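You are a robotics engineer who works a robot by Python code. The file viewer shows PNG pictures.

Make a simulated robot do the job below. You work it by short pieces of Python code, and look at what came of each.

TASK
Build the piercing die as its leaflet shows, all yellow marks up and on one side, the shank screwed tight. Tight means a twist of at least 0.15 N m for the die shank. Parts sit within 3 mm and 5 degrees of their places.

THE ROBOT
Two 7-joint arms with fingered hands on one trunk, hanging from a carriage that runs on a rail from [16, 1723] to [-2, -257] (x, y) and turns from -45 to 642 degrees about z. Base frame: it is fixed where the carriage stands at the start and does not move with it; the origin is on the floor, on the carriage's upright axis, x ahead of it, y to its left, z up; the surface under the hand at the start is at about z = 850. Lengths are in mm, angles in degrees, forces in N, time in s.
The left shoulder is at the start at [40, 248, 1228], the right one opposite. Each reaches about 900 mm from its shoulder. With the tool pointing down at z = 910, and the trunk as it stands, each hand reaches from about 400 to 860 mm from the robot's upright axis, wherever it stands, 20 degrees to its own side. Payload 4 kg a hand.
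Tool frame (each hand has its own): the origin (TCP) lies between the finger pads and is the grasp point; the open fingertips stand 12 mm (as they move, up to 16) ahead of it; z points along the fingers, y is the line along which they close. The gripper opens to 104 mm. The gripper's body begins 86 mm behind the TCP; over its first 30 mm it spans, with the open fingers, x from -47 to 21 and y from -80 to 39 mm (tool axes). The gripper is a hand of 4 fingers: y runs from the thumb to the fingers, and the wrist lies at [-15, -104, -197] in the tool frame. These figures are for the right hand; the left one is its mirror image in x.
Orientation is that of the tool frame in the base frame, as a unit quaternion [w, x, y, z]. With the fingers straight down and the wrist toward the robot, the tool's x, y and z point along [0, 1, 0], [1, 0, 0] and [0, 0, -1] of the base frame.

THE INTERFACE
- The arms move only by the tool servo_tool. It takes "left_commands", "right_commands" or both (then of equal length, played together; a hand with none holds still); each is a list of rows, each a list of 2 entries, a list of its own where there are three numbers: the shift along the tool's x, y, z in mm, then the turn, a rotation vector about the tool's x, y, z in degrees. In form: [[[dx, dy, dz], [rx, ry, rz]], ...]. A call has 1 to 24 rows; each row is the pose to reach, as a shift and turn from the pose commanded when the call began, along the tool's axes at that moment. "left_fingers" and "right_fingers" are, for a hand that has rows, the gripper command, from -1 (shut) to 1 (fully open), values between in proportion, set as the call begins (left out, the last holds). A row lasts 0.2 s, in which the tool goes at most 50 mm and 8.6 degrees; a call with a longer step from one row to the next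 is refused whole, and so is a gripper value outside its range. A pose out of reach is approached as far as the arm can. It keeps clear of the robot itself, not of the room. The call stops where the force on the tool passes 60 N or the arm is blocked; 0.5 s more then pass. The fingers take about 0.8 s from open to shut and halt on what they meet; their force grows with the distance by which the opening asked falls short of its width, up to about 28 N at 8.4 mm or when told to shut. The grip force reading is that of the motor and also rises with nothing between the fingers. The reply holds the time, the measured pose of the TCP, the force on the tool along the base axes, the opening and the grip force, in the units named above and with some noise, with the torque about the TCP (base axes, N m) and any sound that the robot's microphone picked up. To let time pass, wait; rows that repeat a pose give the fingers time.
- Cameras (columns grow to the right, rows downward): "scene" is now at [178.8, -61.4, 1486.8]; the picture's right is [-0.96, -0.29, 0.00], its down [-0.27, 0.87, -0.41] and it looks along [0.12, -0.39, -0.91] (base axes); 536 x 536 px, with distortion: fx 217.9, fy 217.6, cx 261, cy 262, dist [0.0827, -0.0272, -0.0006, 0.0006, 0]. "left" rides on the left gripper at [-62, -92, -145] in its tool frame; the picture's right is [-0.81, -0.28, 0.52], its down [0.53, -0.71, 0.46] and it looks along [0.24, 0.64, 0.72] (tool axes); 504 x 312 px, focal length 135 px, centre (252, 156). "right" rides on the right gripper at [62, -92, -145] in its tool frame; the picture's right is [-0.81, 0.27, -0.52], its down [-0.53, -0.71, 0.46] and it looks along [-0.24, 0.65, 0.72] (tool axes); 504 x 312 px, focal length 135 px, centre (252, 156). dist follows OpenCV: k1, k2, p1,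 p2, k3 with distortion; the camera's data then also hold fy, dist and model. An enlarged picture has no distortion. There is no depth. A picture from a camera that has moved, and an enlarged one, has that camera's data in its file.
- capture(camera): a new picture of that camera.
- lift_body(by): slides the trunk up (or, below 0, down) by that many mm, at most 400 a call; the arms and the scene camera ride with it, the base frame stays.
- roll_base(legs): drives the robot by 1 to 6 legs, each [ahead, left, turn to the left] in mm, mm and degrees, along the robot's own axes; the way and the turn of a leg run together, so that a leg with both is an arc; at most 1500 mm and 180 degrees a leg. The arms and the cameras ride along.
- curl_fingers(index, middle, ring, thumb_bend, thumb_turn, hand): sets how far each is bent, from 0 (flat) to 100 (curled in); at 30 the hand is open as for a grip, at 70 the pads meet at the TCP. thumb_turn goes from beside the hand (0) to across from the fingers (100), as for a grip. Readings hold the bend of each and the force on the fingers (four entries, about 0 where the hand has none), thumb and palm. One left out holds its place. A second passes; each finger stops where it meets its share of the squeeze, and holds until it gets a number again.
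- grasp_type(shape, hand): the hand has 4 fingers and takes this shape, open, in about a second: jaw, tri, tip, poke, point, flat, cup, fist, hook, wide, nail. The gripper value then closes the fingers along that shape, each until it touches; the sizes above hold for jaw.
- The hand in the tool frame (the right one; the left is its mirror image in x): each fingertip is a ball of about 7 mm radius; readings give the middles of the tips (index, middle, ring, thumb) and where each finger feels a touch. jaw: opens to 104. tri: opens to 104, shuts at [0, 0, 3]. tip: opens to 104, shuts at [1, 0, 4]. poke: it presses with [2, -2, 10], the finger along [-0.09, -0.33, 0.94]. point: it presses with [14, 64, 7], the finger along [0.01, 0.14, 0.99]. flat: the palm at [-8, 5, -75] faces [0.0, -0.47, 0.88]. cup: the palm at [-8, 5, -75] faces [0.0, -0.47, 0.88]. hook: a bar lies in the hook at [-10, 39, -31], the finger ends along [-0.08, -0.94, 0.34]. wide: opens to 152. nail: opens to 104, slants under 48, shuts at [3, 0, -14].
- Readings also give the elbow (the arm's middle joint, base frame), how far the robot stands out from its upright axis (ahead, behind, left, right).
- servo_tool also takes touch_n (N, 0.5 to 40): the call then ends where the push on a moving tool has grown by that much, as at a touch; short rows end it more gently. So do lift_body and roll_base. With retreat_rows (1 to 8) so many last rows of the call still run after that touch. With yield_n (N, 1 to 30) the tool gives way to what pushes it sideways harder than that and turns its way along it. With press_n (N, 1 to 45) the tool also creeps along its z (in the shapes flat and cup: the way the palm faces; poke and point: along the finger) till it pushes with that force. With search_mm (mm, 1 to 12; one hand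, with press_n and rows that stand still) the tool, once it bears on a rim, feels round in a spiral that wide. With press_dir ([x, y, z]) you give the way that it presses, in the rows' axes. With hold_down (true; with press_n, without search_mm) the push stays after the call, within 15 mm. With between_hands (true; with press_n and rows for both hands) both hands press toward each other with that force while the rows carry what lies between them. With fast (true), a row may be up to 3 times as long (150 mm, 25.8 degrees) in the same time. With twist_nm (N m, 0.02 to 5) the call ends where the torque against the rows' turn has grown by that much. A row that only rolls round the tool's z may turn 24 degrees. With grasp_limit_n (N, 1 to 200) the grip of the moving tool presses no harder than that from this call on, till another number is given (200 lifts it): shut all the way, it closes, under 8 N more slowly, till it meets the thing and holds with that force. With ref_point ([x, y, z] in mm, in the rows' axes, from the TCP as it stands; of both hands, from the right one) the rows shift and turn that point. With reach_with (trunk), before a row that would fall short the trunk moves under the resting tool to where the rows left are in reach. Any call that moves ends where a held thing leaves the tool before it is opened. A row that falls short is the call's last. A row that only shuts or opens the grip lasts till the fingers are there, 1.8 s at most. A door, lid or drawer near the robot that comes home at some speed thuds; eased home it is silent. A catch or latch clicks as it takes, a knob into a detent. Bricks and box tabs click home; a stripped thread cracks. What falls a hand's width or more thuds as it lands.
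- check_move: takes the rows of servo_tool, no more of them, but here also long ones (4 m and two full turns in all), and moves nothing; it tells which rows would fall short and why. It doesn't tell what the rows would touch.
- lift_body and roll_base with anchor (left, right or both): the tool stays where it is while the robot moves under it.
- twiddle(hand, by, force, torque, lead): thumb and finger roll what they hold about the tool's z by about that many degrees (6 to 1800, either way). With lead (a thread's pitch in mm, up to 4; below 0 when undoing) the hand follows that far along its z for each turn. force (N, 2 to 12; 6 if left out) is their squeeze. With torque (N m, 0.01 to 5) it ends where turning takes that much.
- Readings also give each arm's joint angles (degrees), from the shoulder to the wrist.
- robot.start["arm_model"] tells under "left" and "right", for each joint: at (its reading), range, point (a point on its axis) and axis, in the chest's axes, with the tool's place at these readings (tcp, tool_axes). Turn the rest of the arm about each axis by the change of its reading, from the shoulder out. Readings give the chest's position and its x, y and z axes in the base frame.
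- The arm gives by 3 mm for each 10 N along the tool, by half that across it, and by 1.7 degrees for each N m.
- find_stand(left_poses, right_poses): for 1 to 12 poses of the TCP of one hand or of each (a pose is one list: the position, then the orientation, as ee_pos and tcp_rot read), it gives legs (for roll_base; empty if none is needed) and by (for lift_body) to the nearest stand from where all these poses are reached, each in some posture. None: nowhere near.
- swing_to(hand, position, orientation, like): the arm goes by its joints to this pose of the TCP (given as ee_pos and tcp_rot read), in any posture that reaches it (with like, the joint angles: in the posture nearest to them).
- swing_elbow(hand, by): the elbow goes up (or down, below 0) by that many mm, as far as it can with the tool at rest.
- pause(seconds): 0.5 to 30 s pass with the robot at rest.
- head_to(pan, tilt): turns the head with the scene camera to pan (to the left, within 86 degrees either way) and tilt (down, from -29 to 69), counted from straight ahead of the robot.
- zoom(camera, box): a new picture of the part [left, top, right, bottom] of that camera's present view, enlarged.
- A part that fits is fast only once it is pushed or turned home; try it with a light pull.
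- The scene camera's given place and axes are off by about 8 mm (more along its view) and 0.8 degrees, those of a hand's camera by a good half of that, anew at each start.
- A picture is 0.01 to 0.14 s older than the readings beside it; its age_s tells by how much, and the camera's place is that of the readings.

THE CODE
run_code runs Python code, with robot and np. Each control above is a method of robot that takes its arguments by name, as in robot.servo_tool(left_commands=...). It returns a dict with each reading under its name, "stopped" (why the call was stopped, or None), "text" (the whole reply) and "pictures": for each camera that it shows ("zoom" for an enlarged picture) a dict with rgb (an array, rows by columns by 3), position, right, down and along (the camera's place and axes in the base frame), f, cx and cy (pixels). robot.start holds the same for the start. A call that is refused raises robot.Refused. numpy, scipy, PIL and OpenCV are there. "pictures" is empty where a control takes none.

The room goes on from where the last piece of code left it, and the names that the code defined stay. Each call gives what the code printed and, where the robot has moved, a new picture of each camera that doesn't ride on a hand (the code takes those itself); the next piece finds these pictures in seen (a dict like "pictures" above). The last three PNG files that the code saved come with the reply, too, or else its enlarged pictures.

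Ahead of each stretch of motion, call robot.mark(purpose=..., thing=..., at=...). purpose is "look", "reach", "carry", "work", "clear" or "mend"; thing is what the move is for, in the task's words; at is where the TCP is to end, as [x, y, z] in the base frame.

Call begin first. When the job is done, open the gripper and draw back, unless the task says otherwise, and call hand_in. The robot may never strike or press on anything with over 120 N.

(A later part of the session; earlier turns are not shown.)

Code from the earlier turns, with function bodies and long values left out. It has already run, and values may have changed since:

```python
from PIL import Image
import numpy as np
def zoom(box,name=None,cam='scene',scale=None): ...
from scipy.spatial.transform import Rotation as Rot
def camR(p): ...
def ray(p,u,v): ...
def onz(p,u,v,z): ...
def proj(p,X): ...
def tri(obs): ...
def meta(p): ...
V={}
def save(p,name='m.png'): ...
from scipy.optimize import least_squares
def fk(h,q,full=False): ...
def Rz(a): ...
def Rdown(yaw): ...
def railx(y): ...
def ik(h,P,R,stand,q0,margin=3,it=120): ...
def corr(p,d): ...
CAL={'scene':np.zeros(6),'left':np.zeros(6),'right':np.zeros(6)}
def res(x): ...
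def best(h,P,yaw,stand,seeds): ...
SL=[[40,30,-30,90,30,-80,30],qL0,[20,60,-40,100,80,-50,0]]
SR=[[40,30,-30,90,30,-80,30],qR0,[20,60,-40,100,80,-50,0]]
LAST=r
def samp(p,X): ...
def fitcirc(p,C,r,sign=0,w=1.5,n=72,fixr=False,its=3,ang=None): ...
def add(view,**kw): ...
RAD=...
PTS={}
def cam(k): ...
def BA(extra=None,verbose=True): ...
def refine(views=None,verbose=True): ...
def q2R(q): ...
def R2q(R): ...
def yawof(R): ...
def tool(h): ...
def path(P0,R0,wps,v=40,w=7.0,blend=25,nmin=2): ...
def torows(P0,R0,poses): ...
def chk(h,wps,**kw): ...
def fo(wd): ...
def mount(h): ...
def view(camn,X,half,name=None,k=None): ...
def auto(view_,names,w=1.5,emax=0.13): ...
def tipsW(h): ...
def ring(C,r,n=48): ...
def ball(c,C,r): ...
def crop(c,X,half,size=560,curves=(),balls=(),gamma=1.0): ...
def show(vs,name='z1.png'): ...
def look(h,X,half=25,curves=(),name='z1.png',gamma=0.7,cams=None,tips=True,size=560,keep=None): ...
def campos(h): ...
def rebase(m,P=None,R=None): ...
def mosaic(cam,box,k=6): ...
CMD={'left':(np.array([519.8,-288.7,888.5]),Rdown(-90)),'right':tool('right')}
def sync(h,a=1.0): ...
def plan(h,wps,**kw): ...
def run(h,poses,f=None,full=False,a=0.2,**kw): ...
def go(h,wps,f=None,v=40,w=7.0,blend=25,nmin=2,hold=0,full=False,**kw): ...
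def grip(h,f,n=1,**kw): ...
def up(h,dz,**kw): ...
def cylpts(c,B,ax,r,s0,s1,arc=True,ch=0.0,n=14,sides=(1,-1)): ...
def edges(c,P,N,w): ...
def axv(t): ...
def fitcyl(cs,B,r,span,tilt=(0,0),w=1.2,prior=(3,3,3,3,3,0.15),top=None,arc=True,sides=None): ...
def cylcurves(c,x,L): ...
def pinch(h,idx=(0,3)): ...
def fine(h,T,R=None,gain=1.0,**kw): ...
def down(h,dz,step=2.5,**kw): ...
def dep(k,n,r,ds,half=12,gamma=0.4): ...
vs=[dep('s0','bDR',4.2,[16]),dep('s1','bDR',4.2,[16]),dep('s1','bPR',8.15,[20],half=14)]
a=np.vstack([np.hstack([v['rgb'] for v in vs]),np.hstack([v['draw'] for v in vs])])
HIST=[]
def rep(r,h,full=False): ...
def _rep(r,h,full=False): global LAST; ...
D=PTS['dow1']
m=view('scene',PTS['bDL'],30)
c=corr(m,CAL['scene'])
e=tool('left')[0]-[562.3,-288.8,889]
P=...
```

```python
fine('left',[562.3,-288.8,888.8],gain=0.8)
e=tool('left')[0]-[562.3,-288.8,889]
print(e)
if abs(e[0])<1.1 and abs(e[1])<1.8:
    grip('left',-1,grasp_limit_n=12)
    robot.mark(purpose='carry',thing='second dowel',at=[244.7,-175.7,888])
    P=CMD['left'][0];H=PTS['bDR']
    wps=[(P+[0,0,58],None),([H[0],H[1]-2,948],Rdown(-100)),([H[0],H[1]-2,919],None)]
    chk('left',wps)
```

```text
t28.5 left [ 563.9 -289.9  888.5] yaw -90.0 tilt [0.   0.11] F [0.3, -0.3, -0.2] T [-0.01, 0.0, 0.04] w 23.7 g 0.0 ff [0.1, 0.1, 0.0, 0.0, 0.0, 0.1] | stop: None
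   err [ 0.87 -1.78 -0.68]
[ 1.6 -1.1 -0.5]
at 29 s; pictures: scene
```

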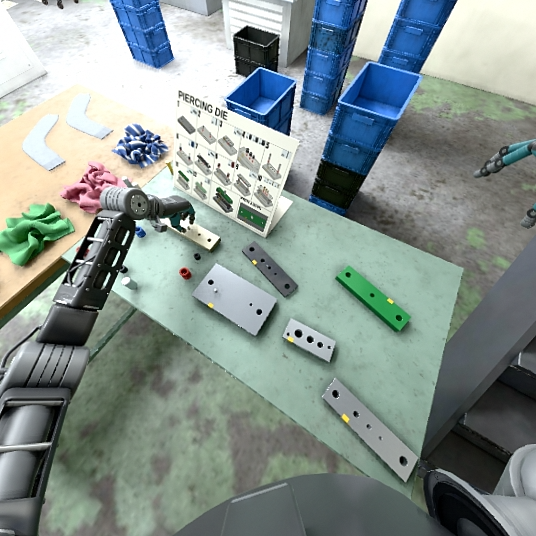

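```python
def fkW(h,r):
    P,R=fk(h,r[h+'_joint angles']);A=np.array(r['chest axes']).T
    return A@P+r['chest position'],A@R
for r in HIST: print(r['time'],r['left_joint angles'],r['left_ee_pos'],fkW('left',r)[0]-r['left_ee_pos'],r['left_tcp_rot'],r['chest position'],r['chest axes'][0])
print(mount('left'))
v1=look('left',D,25,curves=[ring(D,3.85),ring(D-[0,0,16.5],4.2)])
```

```text
23.9 [26.9, 34.7, -46.2, 120.8, 37.2, -73.4, 13.8] [352.1, -157.3, 887.6] [-0.24  0.17  0.28] [-0.001, 1.0, 0.0, 0.0] [0.9, 126.2, 1229.2] [0.6947, -0.7193, 0.0]
26.6 [52.5, 19.1, -41.6, 66.1, 54.8, -65.7, -18.8] [562.4, -290.1, 903.5] [-1.24  0.27 -0.01] [-0.001, 1.0, 0.0, 0.0] [0.8, 126.2, 1229.1] [0.6947, -0.7193, 0.0]
27.6 [51.4, 18.9, -41.8, 65.3, 54.5, -64.2, -19.5] [560.7, -289.0, 887.9] [-0.11  0.43 -0.03] [-0.001, 1.0, 0.0, 0.0] [0.8, 126.2, 1229.1] [0.6947, -0.7193, 0.0]
28.5 [51.6, 18.9, -41.6, 65.0, 54.8, -64.2, -19.9] [563.9, -289.9, 888.5] [-1.31  1.06  1.2 ] [-0.001, 1.0, 0.0, 0.0] [0.8, 126.2, 1229.1] [0.6947, -0.7193, 0.0]
(array([ -62.9 ,  -91.79, -145.72]), array([ -33.33,  -48.24, -142.4 ]))
at 29 s; pictures: z1.png
```

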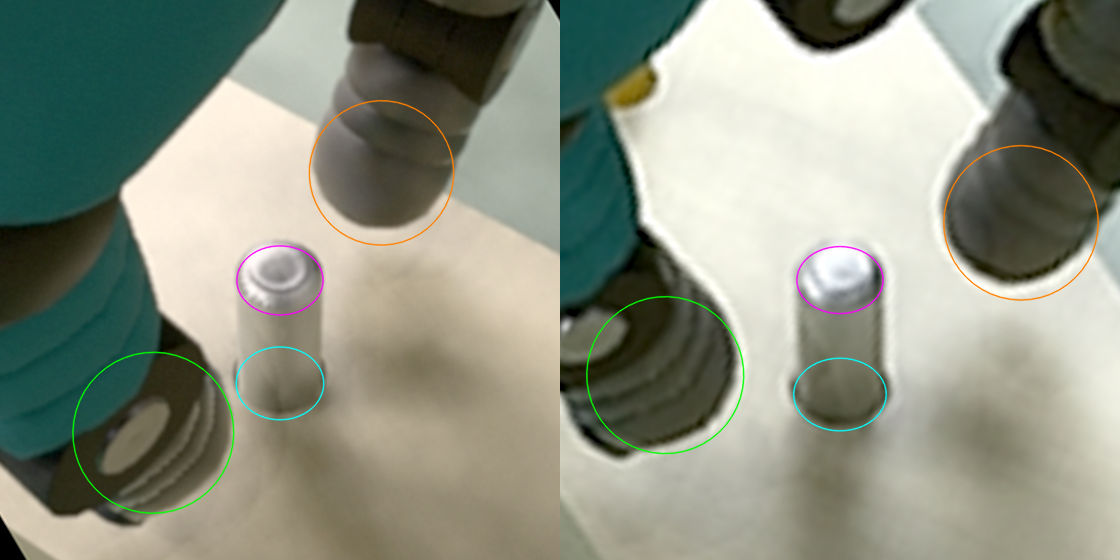

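```python
def jac(h,r):
    p,R,pts,axs=fk(h,r[h+'_joint angles'],True);A=np.array(r['chest axes']).T
    return A@np.cross(axs,p-pts).T*np.pi/180,A@axs.T
J,Jw=jac('left',LAST);print(J);print(Jw)
for a,b in zip(HIST[:-1],HIST[1:]): print(np.array(b['left_joint angles'])-a['left_joint angles'])
```

```text
[[ 4.12 10.29  3.9  -4.11 -3.52  1.3  -0.62]
 [-4.26  7.42 -0.79 -3.21 -1.01 -3.29 -0.21]
 [11.32 -1.44  5.38  5.65  0.8   1.64  0.16]]
[[-0.72  0.43 -0.75 -0.66 -0.31 -0.94  0.  ]
 [-0.69 -0.45  0.31 -0.33  0.94 -0.27  0.6 ]
 [ 0.    0.78  0.59 -0.67 -0.16  0.2   0.8 ]]
[ 25.6 -15.6   4.6 -54.7  17.6   7.7 -32.6]
[-1.1 -0.2 -0.2 -0.8 -0.3  1.5 -0.7]
[ 0.2  0.   0.2 -0.3  0.3  0.  -0.4]
at 29 s; pictures: none, as the robot has not moved
```

```python
def nudge(h,d,n=2,**kw):
    P,R=CMD[h];kw.setdefault('touch_n',5)
    return run(h,[(P+np.array(d,float)*(i+1)/n,R) for i in range(n)],a=0,**kw)
nudge('left',[-0.7,0.6,0],full=True)
e=tool('left')[0]-[562.3,-288.8,889]
print(e)
if abs(e[0])<1.1 and abs(e[1])<1.8:
    grip('left',-1,grasp_limit_n=12)
    robot.mark(purpose='carry',thing='second dowel',at=[244.7,-175.7,888])
    P=CMD['left'][0];H=PTS['bDR']
    wps=[(P+[0,0,58],None),([H[0],H[1]-2,948],Rdown(-100)),([H[0],H[1]-2,919],None)]
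    chk('left',wps)
```

```text
t29.3 left [ 562.8 -287.8  888.3] yaw -90.0 tilt [0.   0.11] F [-0.1, -0.6, -0.3] T [-0.01, 0.02, 0.02] w 23.7 g 0.2 ff [0.0, 0.0, 0.0, 0.0, 0.0, 0.1] | stop: None
   tips [[0.1, 18.0, 4.5], [8.8, -2.9, -48.1], [25.6, -6.0, -55.1], [-0.3, -19.1, 3.1]] q [51.3, 19.1, -41.6, 65.4, 54.7, -64.2, -19.7] chest [0.9, 126.2, 1229.1]
   err [ 0.3   0.08 -0.74]
[ 0.5  1.  -0.7]
t31.1 left [ 562.7 -288.1  888.3] yaw -90.0 tilt [0.   0.11] F [0.2, -0.4, 0.1] T [0.0, 0.0, -0.05] w 5.1 g 5.2 ff [7.7, 0.0, 0.1, 0.0, 6.9, 0.0] | stop: None
   > left_touch: [[-2.5, 3.2, 3.4], -, -, [-1.4, -5.2, 1.3]]
   tips [[-1.7, 6.8, 4.0], [9.4, -2.9, -53.2], [24.9, -6.8, -61.0], [0.1, -9.8, 1.0]] q [51.3, 19.1, -41.6, 65.4, 54.7, -64.2, -19.8] chest [0.9, 126.1, 1229.1]
   err [ 0.2  -0.22 -0.74]
every row is in reach
left fingertips at the last pose, as now bent (base frame): [[242.0, -181.0, 915.0], [254.0, -173.0, 972.0], [270.0, -172.0, 980.0], [246.0, -165.0, 917.0]]
at 31 s; pictures: scene
```

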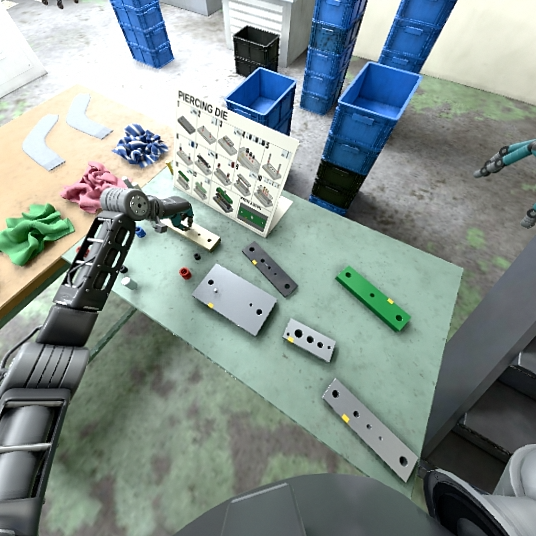

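```python
go('left',[(P+[0,0,26],None)],v=12,full=True)
X=pinch('left')
v1=look('left',X-[0,0,12],28,curves=[ring(X-[0,0,28],3.85)])
```

```text
t32.3 left [ 564.5 -286.8  915.6] yaw -90.0 tilt [0.11 0.11] F [-0.4, -1.4, -0.8] T [-0.01, -0.02, 0.04] w 4.0 g 5.8 ff [4.5, 0.0, 0.0, 0.0, 4.6, 0.0] | stop: None
   > left_touch: [[-1.9, 2.1, 4.0], -, -, [-2.5, -5.2, 3.0]]
   tips [[-1.7, 6.8, 4.0], [8.8, -3.4, -58.1], [24.7, -4.5, -64.5], [-0.1, -10.7, 2.0]] q [52.8, 19.8, -41.1, 67.7, 54.9, -67.1, -18.2] chest [0.9, 126.1, 1229.1]
   err [2.   1.08 0.56]
at 32 s; pictures: scene, z1.png
```

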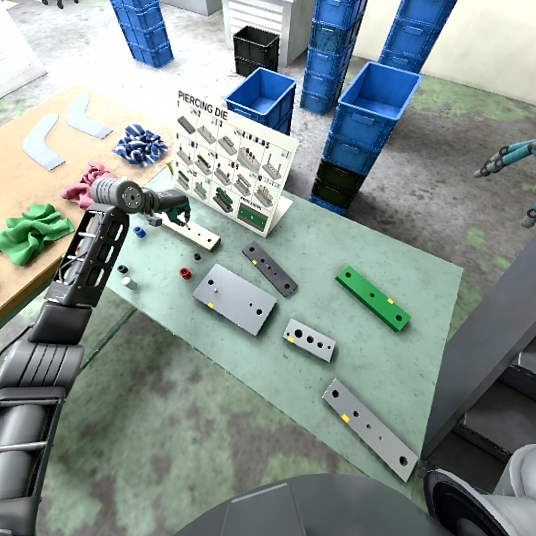

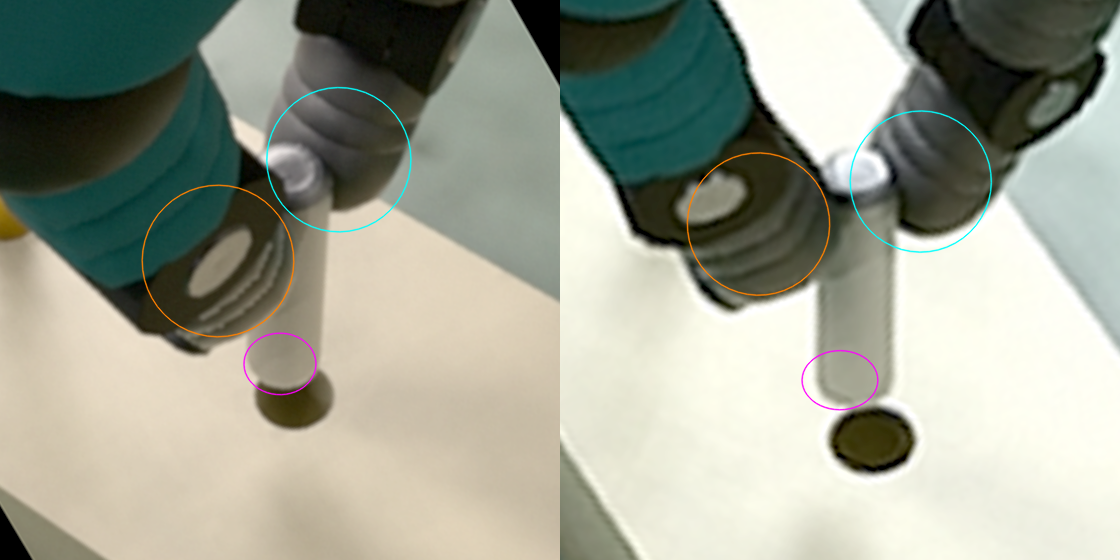

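```python
H=PTS['bDR']
wps=[(P+[0,0,58],None),([H[0]+2,H[1]-2,948],Rdown(-100)),([H[0]+2,H[1]-2,918],None)]
go('left',wps,v=32,blend=15,full=True)
X=pinch('left')
v1=look('left',H+[0,0,18],32,curves=[ring(H,4.25),ring(X-[0,0,28],3.85)],keep='6')
```

```text
t35.7 left [ 245.  -174.8  917.6] yaw -100.1 tilt [ 0.1  -0.12] F [-0.2, -0.1, -0.5] T [0.02, 0.0, -0.01] w 5.8 g 5.7 ff [4.4, 0.0, 0.1, 0.0, 4.4, 0.1] | stop: None
   > left_touch: [[-1.5, 3.8, 4.4], -, -, [-1.6, -5.0, 2.9]]
   tips [[-1.9, 7.9, 3.5], [8.8, -3.4, -58.1], [24.7, -4.5, -64.5], [-1.5, -11.4, 2.8]] q [32.5, 25.5, -56.0, 124.8, 34.7, -80.3, 16.9] chest [0.5, 126.2, 1226.2]
   err [-1.65  0.94 -0.4 ]
at 36 s; pictures: scene, z1.png
```

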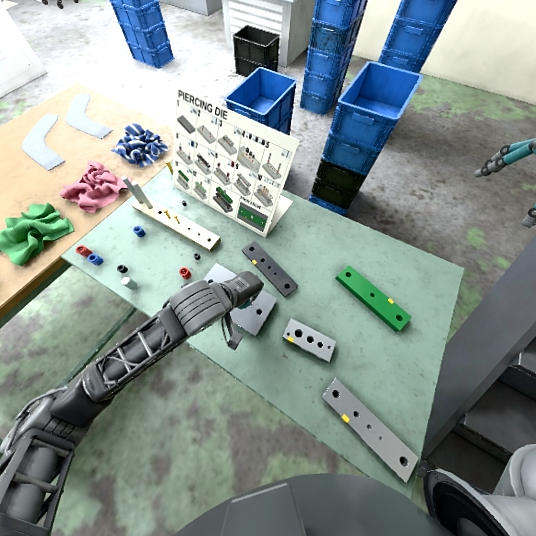

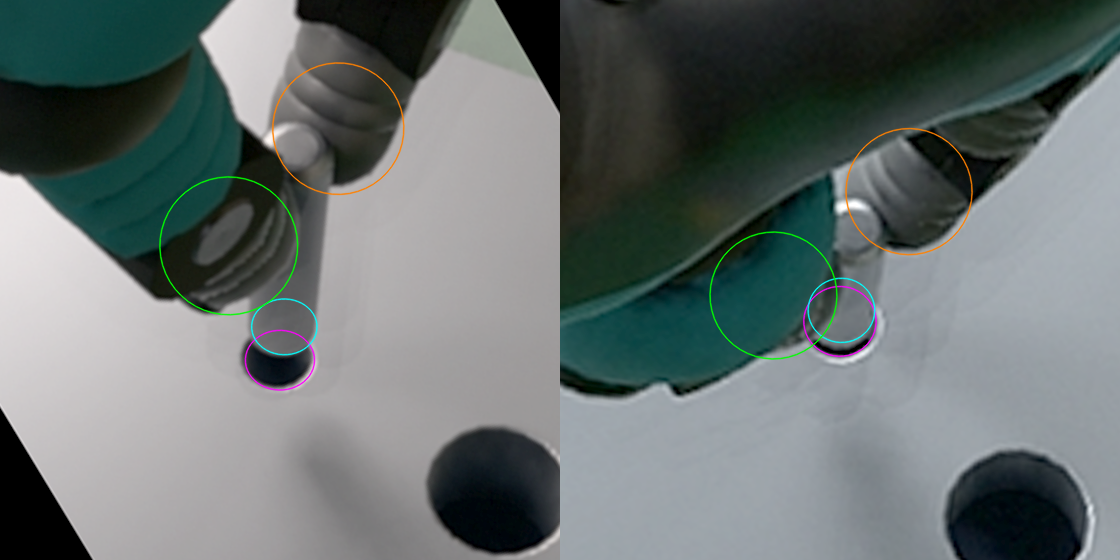

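```python
def loc(c,marks,w=1.5,verbose=True,sig=(.5,.5,.4,.06,.06,.06)):
    """marks: names or (centre,r,sign[,ang]); returns camera corrected to them"""
    for it in range(2):
        O=[]
        for m in marks:
            C0,r,sg,*ang=(PTS[m],*RAD[m]) if isinstance(m,str) else m
            C,rr,e=fitcirc(c,C0,r,sg,w=w if it==0 else 0.8,fixr=bool(ang),ang=ang[0] if ang else None)
            if e<0.16 and abs(rr-r)<0.5: O.append((np.array(C0),proj(c,C)[0],c['f']/np.linalg.norm(C-c['position']),C-C0))
        if not O: print('no marks');return c
        if verbose and it==0: print('loc',c['cam'],[o[3][:2] for o in O])
        s=least_squares(lambda d:np.r_[np.concatenate([(proj(corr(c,d),X)[0]-uv)/k/0.1 for X,uv,k,_ in O]),d/sig],np.zeros(6),loss='soft_l1')
        c=corr(c,s.x)
    return c
cs=[loc(v['src'],['bPR']) for v in v1]
x=fitcyl(cs,[244,-173.5,887.5],3.85,(1,10),tilt=(-1,-2));print(pinch('left'),tool('left')[0],H)
show([crop(c,H+[0,0,15],22,curves=cylcurves(c,x,30)+[ring(H,4.25)],gamma=0.7) for c in cs])
```

```text
loc left [array([ 0.42, -0.11])]
loc scene [array([-0.02, -0.01])]
cyl bottom [ 243.31 -172.1   886.74] tilt [-0.97 -3.49] r 3.89 res 0.03 n [39, 29]
[ 243.64 -172.79  914.44] [ 245.  -174.8  917.6] [ 244.65 -173.74  876.5 ]
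at 36 s; pictures: z1.png
```

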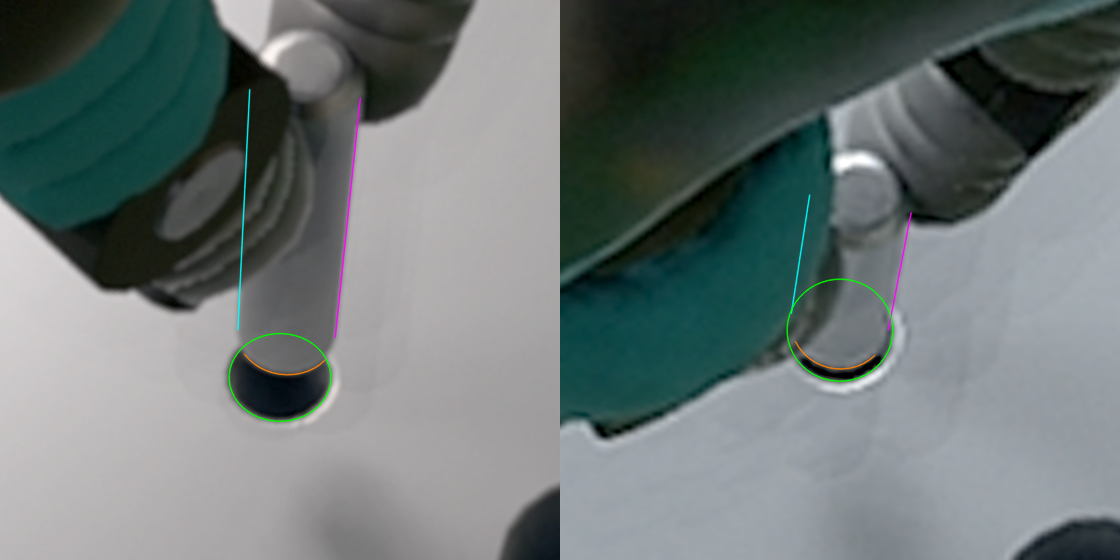

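```python
def rot_to_z(a,k=1.0):
    a=np.array(a)/np.linalg.norm(a);c=np.cross(a,[0,0,1.]);s=np.linalg.norm(c)
    return Rot.from_rotvec(c/max(s,1e-9)*np.arcsin(s)*k).as_matrix()
HELD={}
def hold(h,B,ax=(0,0,1)):
    P,R=tool(h);HELD[h]=(R.T@(np.array(B)-P),R.T@np.array(ax,float))
def held(h):
    P,R=tool(h);return P+R@HELD[h][0],R@HELD[h][1]
def place_pose(h,T,Q=None,k=1.0,trust=1.0):
    """commanded pose that brings the held point to T"""
    Pm,Rm=tool(h);Pc,Rc=CMD[h];B,a=held(h)
    if Q is None: Q=rot_to_z(a,k)
    return np.array(T)+Q@(Pm-B)+trust*(Pc-Pm),Q@Rc
hold('left',x[:3],axv(x[3:5]))
Pn,Rn=place_pose('left',H+[0,0,3],k=0.8,trust=0.6)
go('left',[(Pn,Rn)],v=6,touch_n=3,full=True);print(held('left'),H)
```

```text
t36.9 left [ 247.5 -176.9  909.5] yaw -100.1 tilt [-0.59 -2.82] F [0.2, 0.3, -0.4] T [0.0, 0.02, 0.01] w 5.8 g 5.4 ff [4.4, 0.0, 0.0, 0.1, 4.5, 0.0] | stop: None
   > left_touch: [[-1.6, 3.0, 4.2], -, -, [-2.4, -5.3, 2.9]]
   tips [[-1.9, 7.9, 3.5], [8.8, -3.4, -58.1], [24.7, -4.5, -64.5], [-1.5, -11.4, 2.8]] q [30.4, 27.2, -55.7, 125.3, 33.5, -75.9, 16.1] chest [0.5, 126.1, 1226.2]
   err [-0.06 -1.51 -1.12]
(array([ 245.43, -175.66,  878.57]), array([-0.  , -0.01,  1.  ])) [ 244.65 -173.74  876.5 ]
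at 37 s; pictures: scene
```

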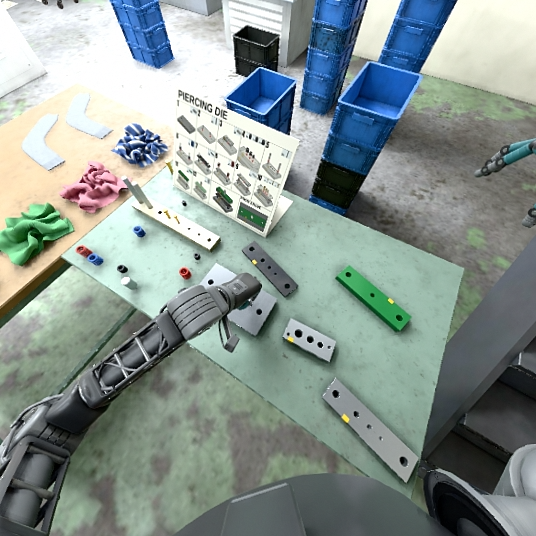

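```python
nudge('left',[-0.5,1.2,0.3],n=4);print(held('left')[0]-H)
```

```text
t38.0 left [ 246.1 -172.9  910.9] yaw -100.1 tilt [-0.59 -2.82] F [0.0, 0.8, -1.0] T [0.01, -0.01, 0.03] w 5.8 g 5.7 ff [4.4, 0.0, 0.1, 0.1, 4.3, 0.1] | stop: None
   err [-0.95  1.59  0.2 ]
[-0.62  2.09  3.47]
at 38 s; pictures: scene
```

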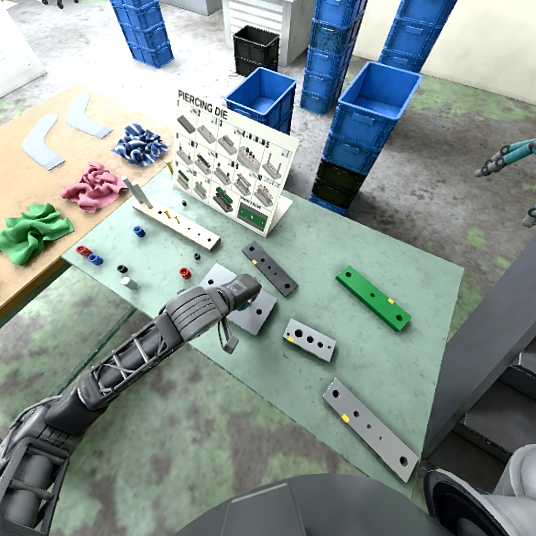

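```python
nudge('left',[-0.1,-0.15,0.0],n=1);print(held('left')[0]-H)
```

```text
t38.5 left [ 246.5 -173.3  911.1] yaw -100.1 tilt [-0.59 -2.82] F [-0.5, 0.9, -0.8] T [-0.02, 0.01, -0.01] w 5.8 g 5.2 ff [4.4, 0.0, 0.0, 0.1, 4.4, 0.0] | stop: None
   err [-0.45  1.34  0.4 ]
[-0.22  1.69  3.67]
at 39 s; pictures: scene
```

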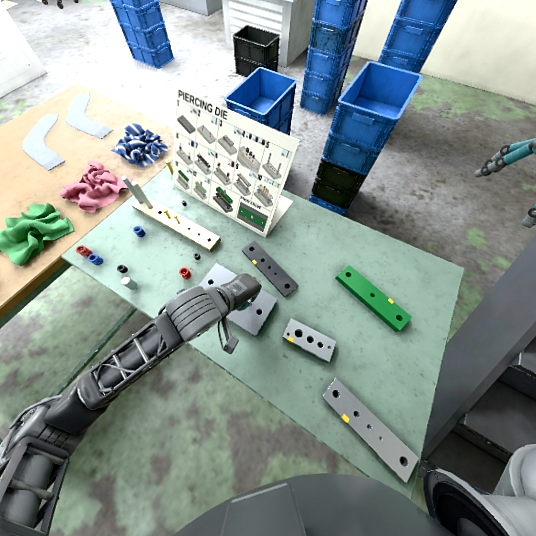

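```python
nudge('left',[0.1,-1.0,-0.3],n=1);print(held('left')[0]-H)
```

```text
t39.0 left [ 246.8 -173.7  910.9] yaw -100.1 tilt [-0.59 -2.82] F [0.2, 0.3, -0.3] T [0.05, -0.03, 0.0] w 5.8 g 5.3 ff [4.4, 0.0, 0.0, 0.0, 4.4, 0.1] | stop: None
   err [-0.25  1.94  0.5 ]
[0.08 1.29 3.47]
at 39 s; pictures: scene
```

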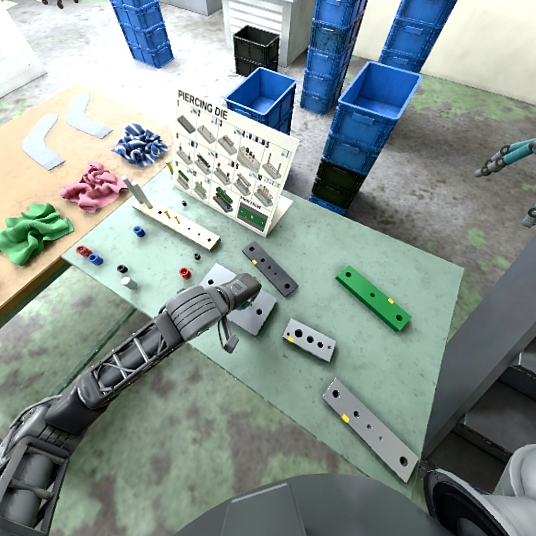

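```python
nudge('left',[-0.1,-1.1,-1.5],n=1);print(held('left')[0]-H)
```

```text
t39.5 left [ 247.7 -175.2  910. ] yaw -100.1 tilt [-0.59 -2.82] F [-0.2, 0.8, -0.4] T [0.03, 0.01, 0.01] w 4.3 g 5.2 ff [3.9, 0.0, 0.0, 0.0, 4.1, 0.1] | stop: None
   err [0.75 1.54 1.1 ]
[ 0.98 -0.21  2.57]
at 39 s; pictures: scene
```

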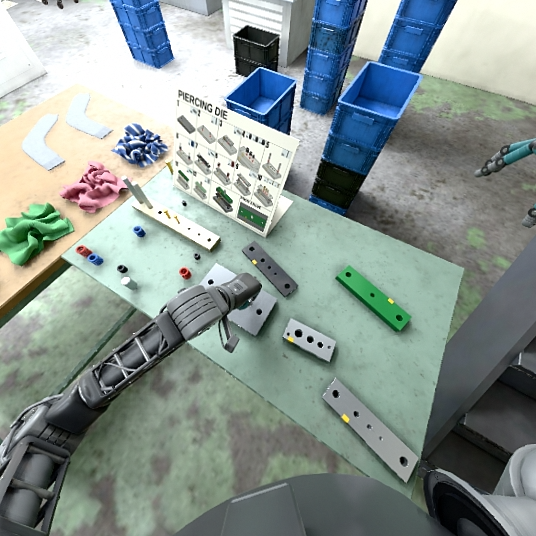

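```python
B,a=held('left')
v1=look('left',H+[0,0,12],30)
cs=[loc(v['src'],['bPR']) for v in v1]
x=fitcyl(cs,B,3.87,(3,12),tilt=(0,-0.5),prior=(2,2,0.5,3,3,0.05));print(B,H)
show([crop(c,H+[0,0,12],20,curves=cylcurves(c,x,30)+[ring(H,4.25)],gamma=0.7) for c in cs])
```

```text
loc left [array([0.96, 0.13])]
loc scene [array([ 0.14, -0.15])]
cyl bottom [ 244.25 -170.93  885.18] tilt [ 0.62 -1.29] r 3.88 res 0.07 n [20, 30]
[ 245.63 -173.96  879.07] [ 244.65 -173.74  876.5 ]
at 39 s; pictures: z1.png
```

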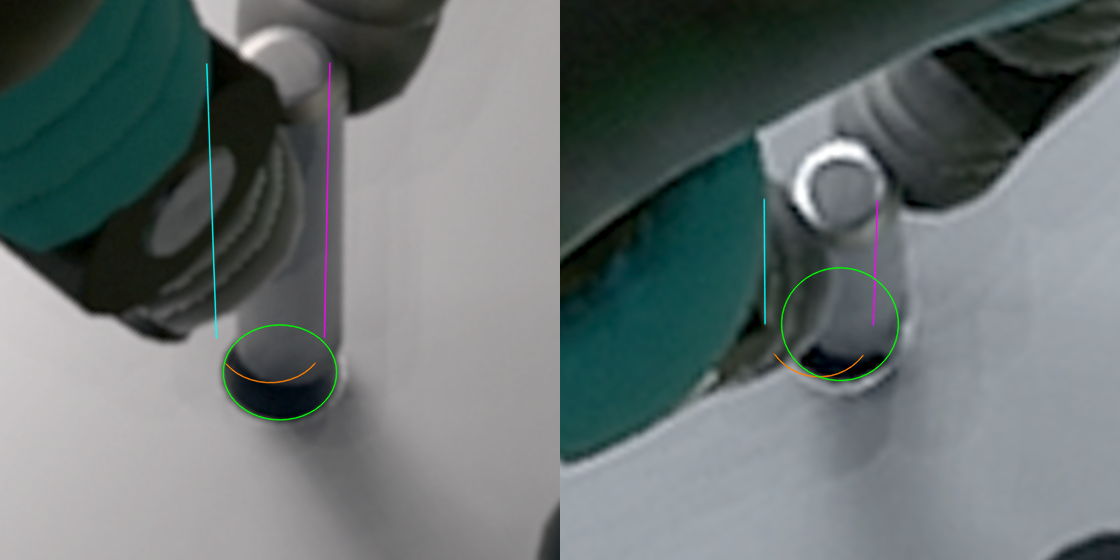

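```python
def press(h,N,n=2,d=(0,0,-1),**kw):
    P,R=CMD[h]
    return run(h,[(P,R)]*n,press_n=N,press_dir=[float(v) for v in R.T@np.array(d,float)],full=True,**kw)
robot.mark(purpose='work',thing='second dowel',at=[247,-175,888])
press('left',3)
print(held('left')[0]-H)
v1=look('left',H+[0,0,10],22,curves=[ring(H,4.25),ring(H+[0,0,16],2.6)])
```

```text
t40.2 left [ 247.2 -175.2  908.2] yaw -100.1 tilt [-0.59 -2.82] F [-0.8, 0.8, 0.4] T [-0.01, 0.03, -0.01] w 4.1 g 5.8 ff [4.0, 0.0, 0.1, 0.0, 4.2, 0.0] | stop: None
   > left_touch: [[-2.9, 2.6, 4.2], -, -, [-2.5, -5.7, 3.3]]
   tips [[-1.9, 7.9, 3.5], [8.8, -3.4, -58.1], [24.7, -4.5, -64.5], [-1.6, -11.2, 3.4]] q [30.3, 27.3, -55.8, 125.2, 33.3, -75.7, 16.1] chest [0.6, 126.2, 1226.2]
   (resync, err [ 0.25  1.54 -0.7 ] )
[ 0.48 -0.21  0.77]
at 40 s; pictures: scene, z1.png
```

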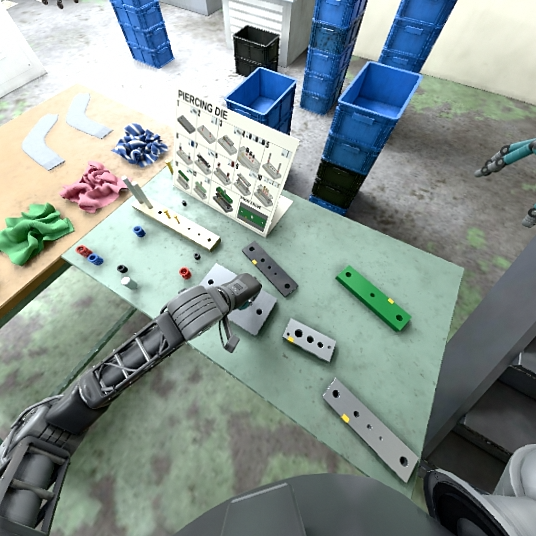

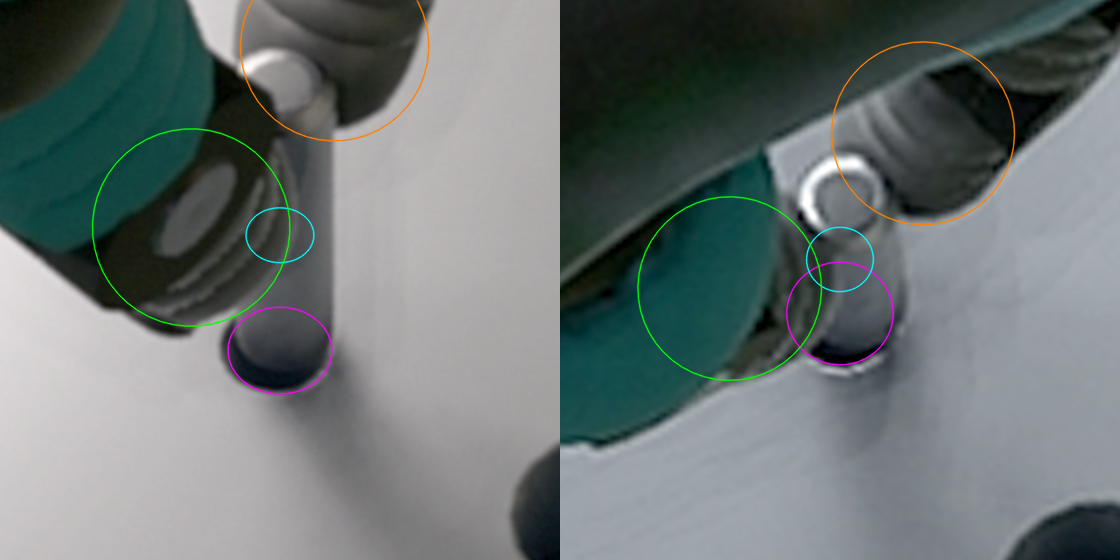

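```python
press('left',3,n=8,d=(0.03,0.03,-1))
print(held('left')[0]-H)
v1=look('left',H+[0,0,10],22,curves=[ring(H,4.25),ring(H+[0,0,16],2.6)])
```

```text
t42.0 left [ 247.2 -174.8  903.7] yaw -100.1 tilt [-0.59 -2.82] F [0.1, 1.8, 0.6] T [0.01, 0.02, -0.01] w 6.3 g 5.9 ff [4.2, 0.0, 0.0, 0.0, 4.1, 0.1] | stop: None
   > left_touch: [[-2.3, 2.2, 3.9], -, -, [-1.2, -4.3, 3.8]]
   tips [[-1.2, 7.6, 4.1], [7.7, -3.5, -58.3], [25.5, -3.4, -65.5], [-1.1, -11.1, 1.6]] q [29.9, 27.4, -55.9, 124.9, 33.0, -75.2, 15.9] chest [0.6, 126.2, 1226.2]
   (resync, err [ 0.   0.4 -4.5] )
[ 0.48  0.19 -3.73]
at 42 s; pictures: scene, z1.png
```

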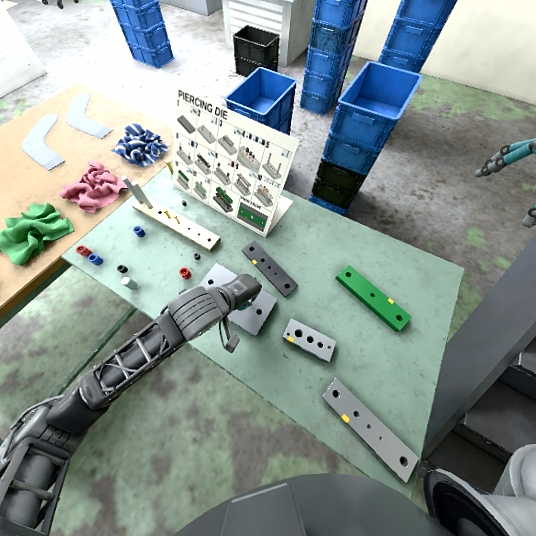

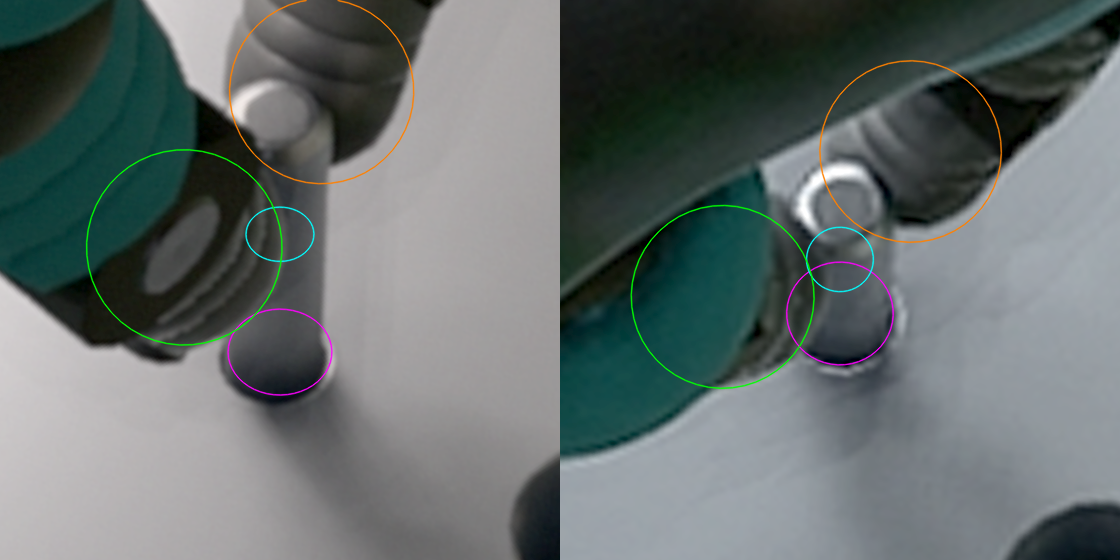

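```python
down('left',15.5,step=3.2,touch_n=5,full=True,a=0)
v1=look('left',H+[0,0,10],22,curves=[ring(H,4.25),ring(H+[0,0,16],2.6)])
```

```text
t43.4 left [ 247.7 -174.6  888.3] yaw -100.1 tilt [-0.59 -2.82] F [-0.2, 0.0, -0.5] T [0.02, 0.01, 0.01] w 6.2 g 5.5 ff [4.3, 0.0, 0.1, 0.0, 4.3, 0.0] | stop: None
   > left_touch: [[-2.0, 2.1, 3.5], -, -, [-2.1, -4.9, 3.3]]
   tips [[-1.2, 7.6, 4.1], [7.7, -3.5, -58.3], [24.8, -4.8, -65.2], [-1.1, -11.1, 1.6]] q [28.6, 27.9, -56.7, 123.7, 31.9, -72.9, 15.3] chest [0.6, 126.2, 1226.2]
   err [0.5 0.2 0.1]
at 43 s; pictures: scene, z1.png
```

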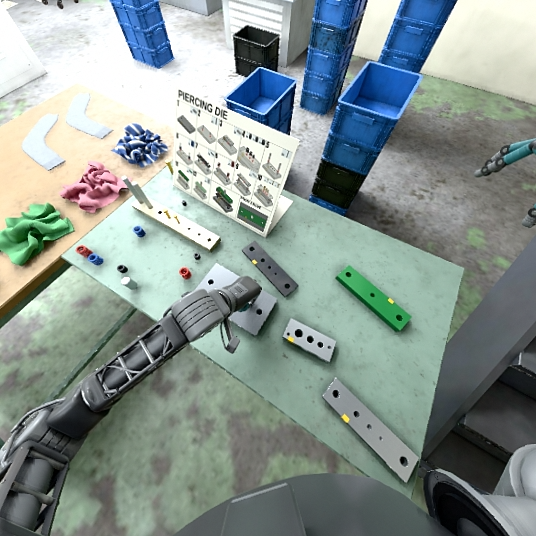

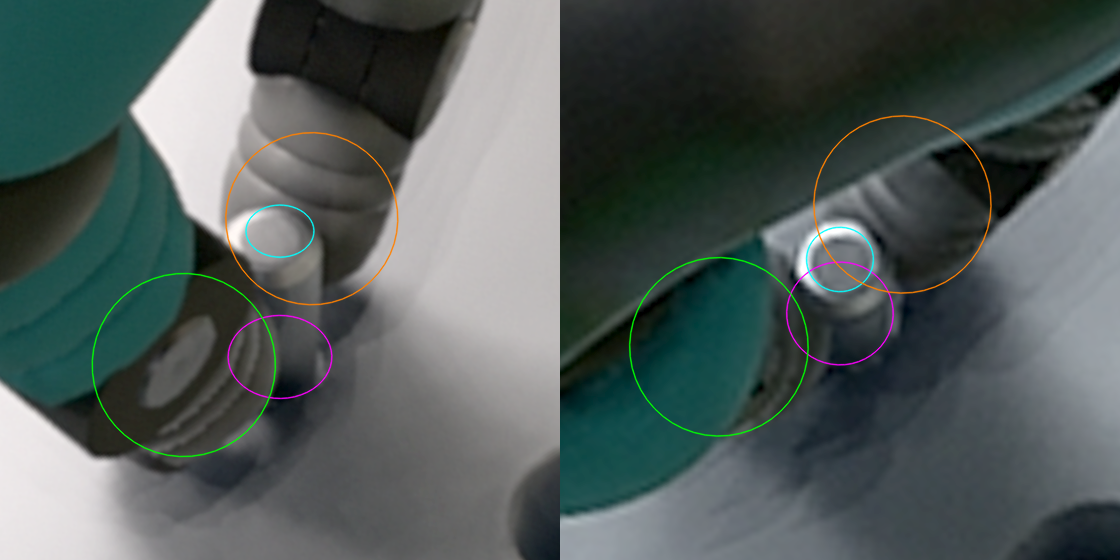

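```python
robot.mark(purpose='clear',thing='second dowel',at=[420,-120,1000])
grip('left',fo(24))
c=cam('s1')
zt=PTS['d1'][2]
for n in ['dDL','d1','d2','d3','dDR','gPa','gC','gPb','stPL','stPR','st1','st2','st3']:print(n,PTS[n])
DIE=np.array([onz(c,u,v,zt) for u,v in [(748,794),(1012,927),(971,1046),(698,907)]]);print(DIE,DIE.mean(0),[np.linalg.norm(DIE[i]-DIE[i-1]) for i in range(4)])
ST=np.array([onz(c,u,v,PTS['st1'][2]) for u,v in [(531,331),(793,600),(712,666),(454,386)]]);print(ST.mean(0),[np.linalg.norm(ST[i]-ST[i-1]) for i in range(4)])
GR=np.array([onz(c,u,v,PTS['gC'][2]) for u,v in [(1091,476),(1443,777),(1376,857),(1021,541)]]);print(GR.mean(0),[np.linalg.norm(GR[i]-GR[i-1]) for i in range(4)])
for z in (863,865,867,869):
    a,b=onz(c,1007,1228,z),onz(c,1379,1591,z);print(z,a,b,np.linalg.norm(a-b))
print(np.linalg.norm(PTS['stPL']-PTS['stPR']),np.linalg.norm(PTS['gPa']-PTS['gPb']),np.linalg.norm(PTS['dDL']-PTS['dDR']),np.linalg.norm(PTS['bDL']-PTS['bDR']))
def ang(v): return np.degrees(np.arctan2(v[1],v[0]))
print(ang(PTS['bPL']-PTS['bPR']),ang(PTS['bDL']-PTS['bDR']),ang(PTS['dDL']-PTS['dDR']),ang(PTS['d1']-PTS['d3']))
TR=dict(die=((64,-175,868),-86),dieA=((299,-169,890),-90.5),strip=((263,-309,862),-108),top=((299,-169,1020),-90.5),hold=((-100,-110,866),-102),green=((-38,-380,868),72.6),green2=((-38,-380,868),-107))
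for st_ in [(126,-46,1228),(220,-46,1228),(300,-46,1228),(400,-46,1228),(500,-46,1228)]:
    print(st_,[(n,int(best('right',P,y,st_,SR)[1])) for n,(P,y) in TR.items()])
    print('   L',[(n,int(best('left',P,y,st_,SL)[1])) for n,(P,y) in TR.items()])
```

```text
t44.8 left [ 248.2 -174.3  888.2] yaw -100.1 tilt [-0.59 -2.82] F [-0.4, 0.7, -0.2] T [0.0, -0.02, 0.0] w 25.0 g 0.0 ff [0.1, 0.0, 0.0, 0.1, 0.1, 0.0] | stop: None
   tips [[-0.4, 18.9, 4.1], [8.9, -4.2, -48.0], [25.3, -7.0, -56.4], [-1.3, -19.7, 3.3]] q [28.6, 27.9, -56.7, 123.8, 31.9, -72.9, 15.3] chest [0.6, 126.2, 1226.2]
   err [1.  0.5 0. ]
dDL [ 115.59 -158.1   875.27]
d1 [  92.72 -174.57  875.27]
d2 [  59.88 -176.67  875.27]
d3 [  32.02 -178.46  875.27]
dDR [   9.5  -184.89  875.28]
gPa [  40.94 -406.83  874.48]
gC [ -40.27 -381.19  874.49]
gPb [-121.44 -355.56  874.51]
stPL [ 344.11 -336.76  861.79]
stPR [ 182.6  -282.45  861.79]
st1 [ 291.86 -319.21  861.78]
st2 [ 260.51 -308.69  861.81]
st3 [ 233.91 -299.73  861.79]
[[ 129.1  -199.55  875.27]
 [   0.27 -208.27  875.27]
 [  -3.38 -153.64  875.27]
 [ 125.07 -143.17  875.27]] [  62.76 -176.16  875.27] [np.float64(56.52332837788405), np.float64(129.12223501278663), np.float64(54.74476853475292), np.float64(128.8709495994716)]
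[ 263.35 -309.53  861.78] [np.float64(55.14224786424262), np.float64(210.17794069456005), np.float64(55.46864885667114), np.float64(208.9394573393563)]
[ -40.16 -381.19  874.49] [np.float64(56.242445693011206), np.float64(209.69710102845124), np.float64(55.54616147828501), np.float64(209.9393655468325)]
863 [-46.72 -99.32 863.  ] [-213.5   -61.13  863.  ] 171.09491415999943
865 [-46.14 -99.14 865.  ] [-212.39  -61.08  865.  ] 170.55190921848737
867 [-45.55 -98.97 867.  ] [-211.27  -61.02  867.  ] 170.00890427697541
869 [-44.97 -98.8  869.  ] [-210.16  -60.97  869.  ] 169.4658993354634
170.39236105483903 170.28798660712758 109.42170912219336 109.99252477024561
-0.5440148527509225 9.941365050176136 14.172020106405983 3.6622927652810584
(126, -46, 1228) [('die', 38), ('dieA', 2), ('strip', 0), ('top', 0), ('hold', 89), ('green', 0), ('green2', 6)]
   L [('die', 0), ('dieA', 0), ('strip', 0), ('top', 0), ('hold', 0), ('green', 260), ('green2', 107)]
(220, -46, 1228) [('die', 26), ('dieA', 0), ('strip', 0), ('top', 0), ('hold', 109), ('green', 0), ('green2', 0)]
   L [('die', 0), ('dieA', 0), ('strip', 0), ('top', 0), ('hold', 0), ('green', 303), ('green2', 171)]
(300, -46, 1228) [('die', 0), ('dieA', 0), ('strip', 0), ('top', 0), ('hold', 89), ('green', 0), ('green2', 0)]
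   L [('die', 0), ('dieA', 0), ('strip', 19), ('top', 0), ('hold', 83), ('green', 345), ('green2', 287)]
(400, -46, 1228) [('die', 0), ('dieA', 0), ('strip', 0), ('top', 0), ('hold', 26), ('green', 27), ('green2', 0)]
   L [('die', 91), ('dieA', 0), ('strip', 105), ('top', 0), ('hold', 189), ('green', 405), ('green2', 331)]
(500, -46, 1228) [('die', 0), ('dieA', 0), ('strip', 2), ('top', 0), ('hold', 0), ('green', 115), ('green2', 0)]
   L [('die', 185), ('dieA', 57), ('strip', 197), ('top', 48), ('hold', 301), ('green', 490), ('green2', 423)]
at 45 s; pictures: scene
```

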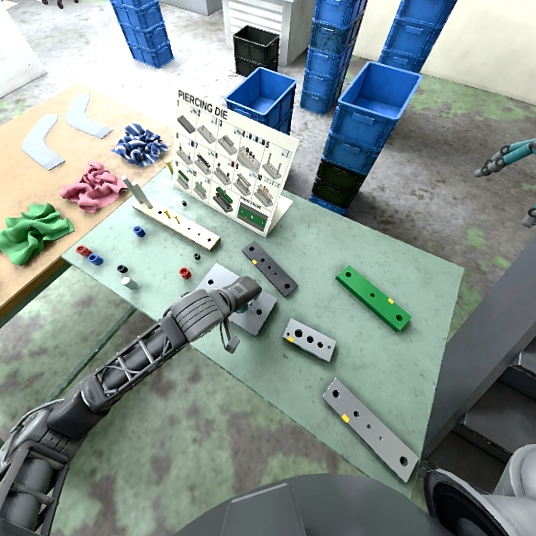

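```python
def extra(X):
    return [(np.linalg.norm(X['dDL']-X['dDR'])-np.linalg.norm(X['bDL']-X['bDR']))/0.1,(np.linalg.norm(X['stPL']-X['stPR'])-np.linalg.norm(X['bPL']-X['bPR']))/0.1,(np.linalg.norm(X['gPa']-X['gPb'])-np.linalg.norm(X['bPL']-X['bPR']))/0.1]
BA(extra,verbose=False)
for n in ['bDL','bDR','dDL','d1','d2','d3','dDR']:print(n,PTS[n])
c=cam('s1');zt=PTS['d1'][2]
DIE=np.array([onz(c,u,v,zt) for u,v in [(748,794),(1012,927),(971,1046),(698,907)]]);print(DIE.mean(0),ang(DIE[0]-DIE[1]),ang(DIE[3]-DIE[2]))
dyaw=ang(PTS['dDL']-PTS['dDR'])-ang(PTS['bDL']-PTS['bDR']);print(dyaw)
P=CMD['left'][0];G=(PTS['dDL']+PTS['dDR'])/2;print(G)
chk('left',[(P+[0,0,60],None),([G[0],G[1]-5,945],Rdown(-86.9)),([G[0],G[1]-5,867],None)])
```

```text
bDL [ 353.   -154.76  876.52]
bDR [ 244.67 -173.74  876.55]
dDL [ 115.47 -158.55  872.64]
d1 [  92.48 -175.1   872.64]
d2 [  59.5  -177.21  872.64]
d3 [  31.52 -179.    872.64]
dDR [   8.88 -185.48  872.63]
[  62.42 -176.71  872.64] 3.867725138992173 4.6587137253160815
4.235759185949476
[  62.17 -172.01  872.63]
every row is in reach
left fingertips at the last pose, as now bent (base frame): [[63.0, -197.0, 863.0], [71.0, -173.0, 915.0], [86.0, -169.0, 923.0], [60.0, -158.0, 864.0]]
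at 45 s; pictures: scene
```

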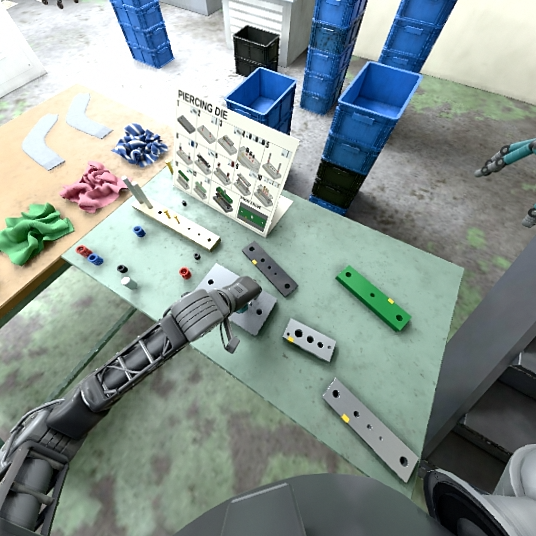

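```python
robot.mark(purpose='reach',thing='die block',at=[61.5,-176.7,867])
go('left',[(P+[0,0,55],None),([61.5,-176.5,945],Rdown(-86.3)),([61.5,-176.5,915],None)],blend=22,a=0.1)
rep(robot.grasp_type(shape='tri',hand='left'),'left',True)
V['l7']=mosaic('left',[190,100,400,290],k=4);save(V['l7'],'z2.png')
```

```text
t47.0 left [  62.9 -178.6  915.8] yaw -86.3 tilt [-0.    0.11] F [-0.2, -0.1, -0.1] T [-0.03, 0.03, 0.0] w 25.0 g 0.0 ff [0.1, 0.0, 0.0, 0.0, 0.0, 0.0] | stop: None
   err [ 1.4 -2.1  0.8]
t47.9 left [  63.1 -178.5  915.9] yaw -86.4 tilt [-0.12  0.11] F [2.0, 0.3, 0.3] T [-0.01, -0.01, 0.01] w 96.4 g 0.1 ff [0.0, 0.0, 0.0, 0.1, 0.0, 0.0] | stop: None
   tips [[-7.9, 58.4, 3.0], [10.5, 52.2, 5.2], [25.3, -7.0, -56.4], [0.2, -58.9, 1.3]] q [29.2, 0.8, -77.2, 121.2, 4.7, -97.7, 44.4] chest [0.6, 126.2, 1226.2]
at 48 s; pictures: scene, z2.png
```

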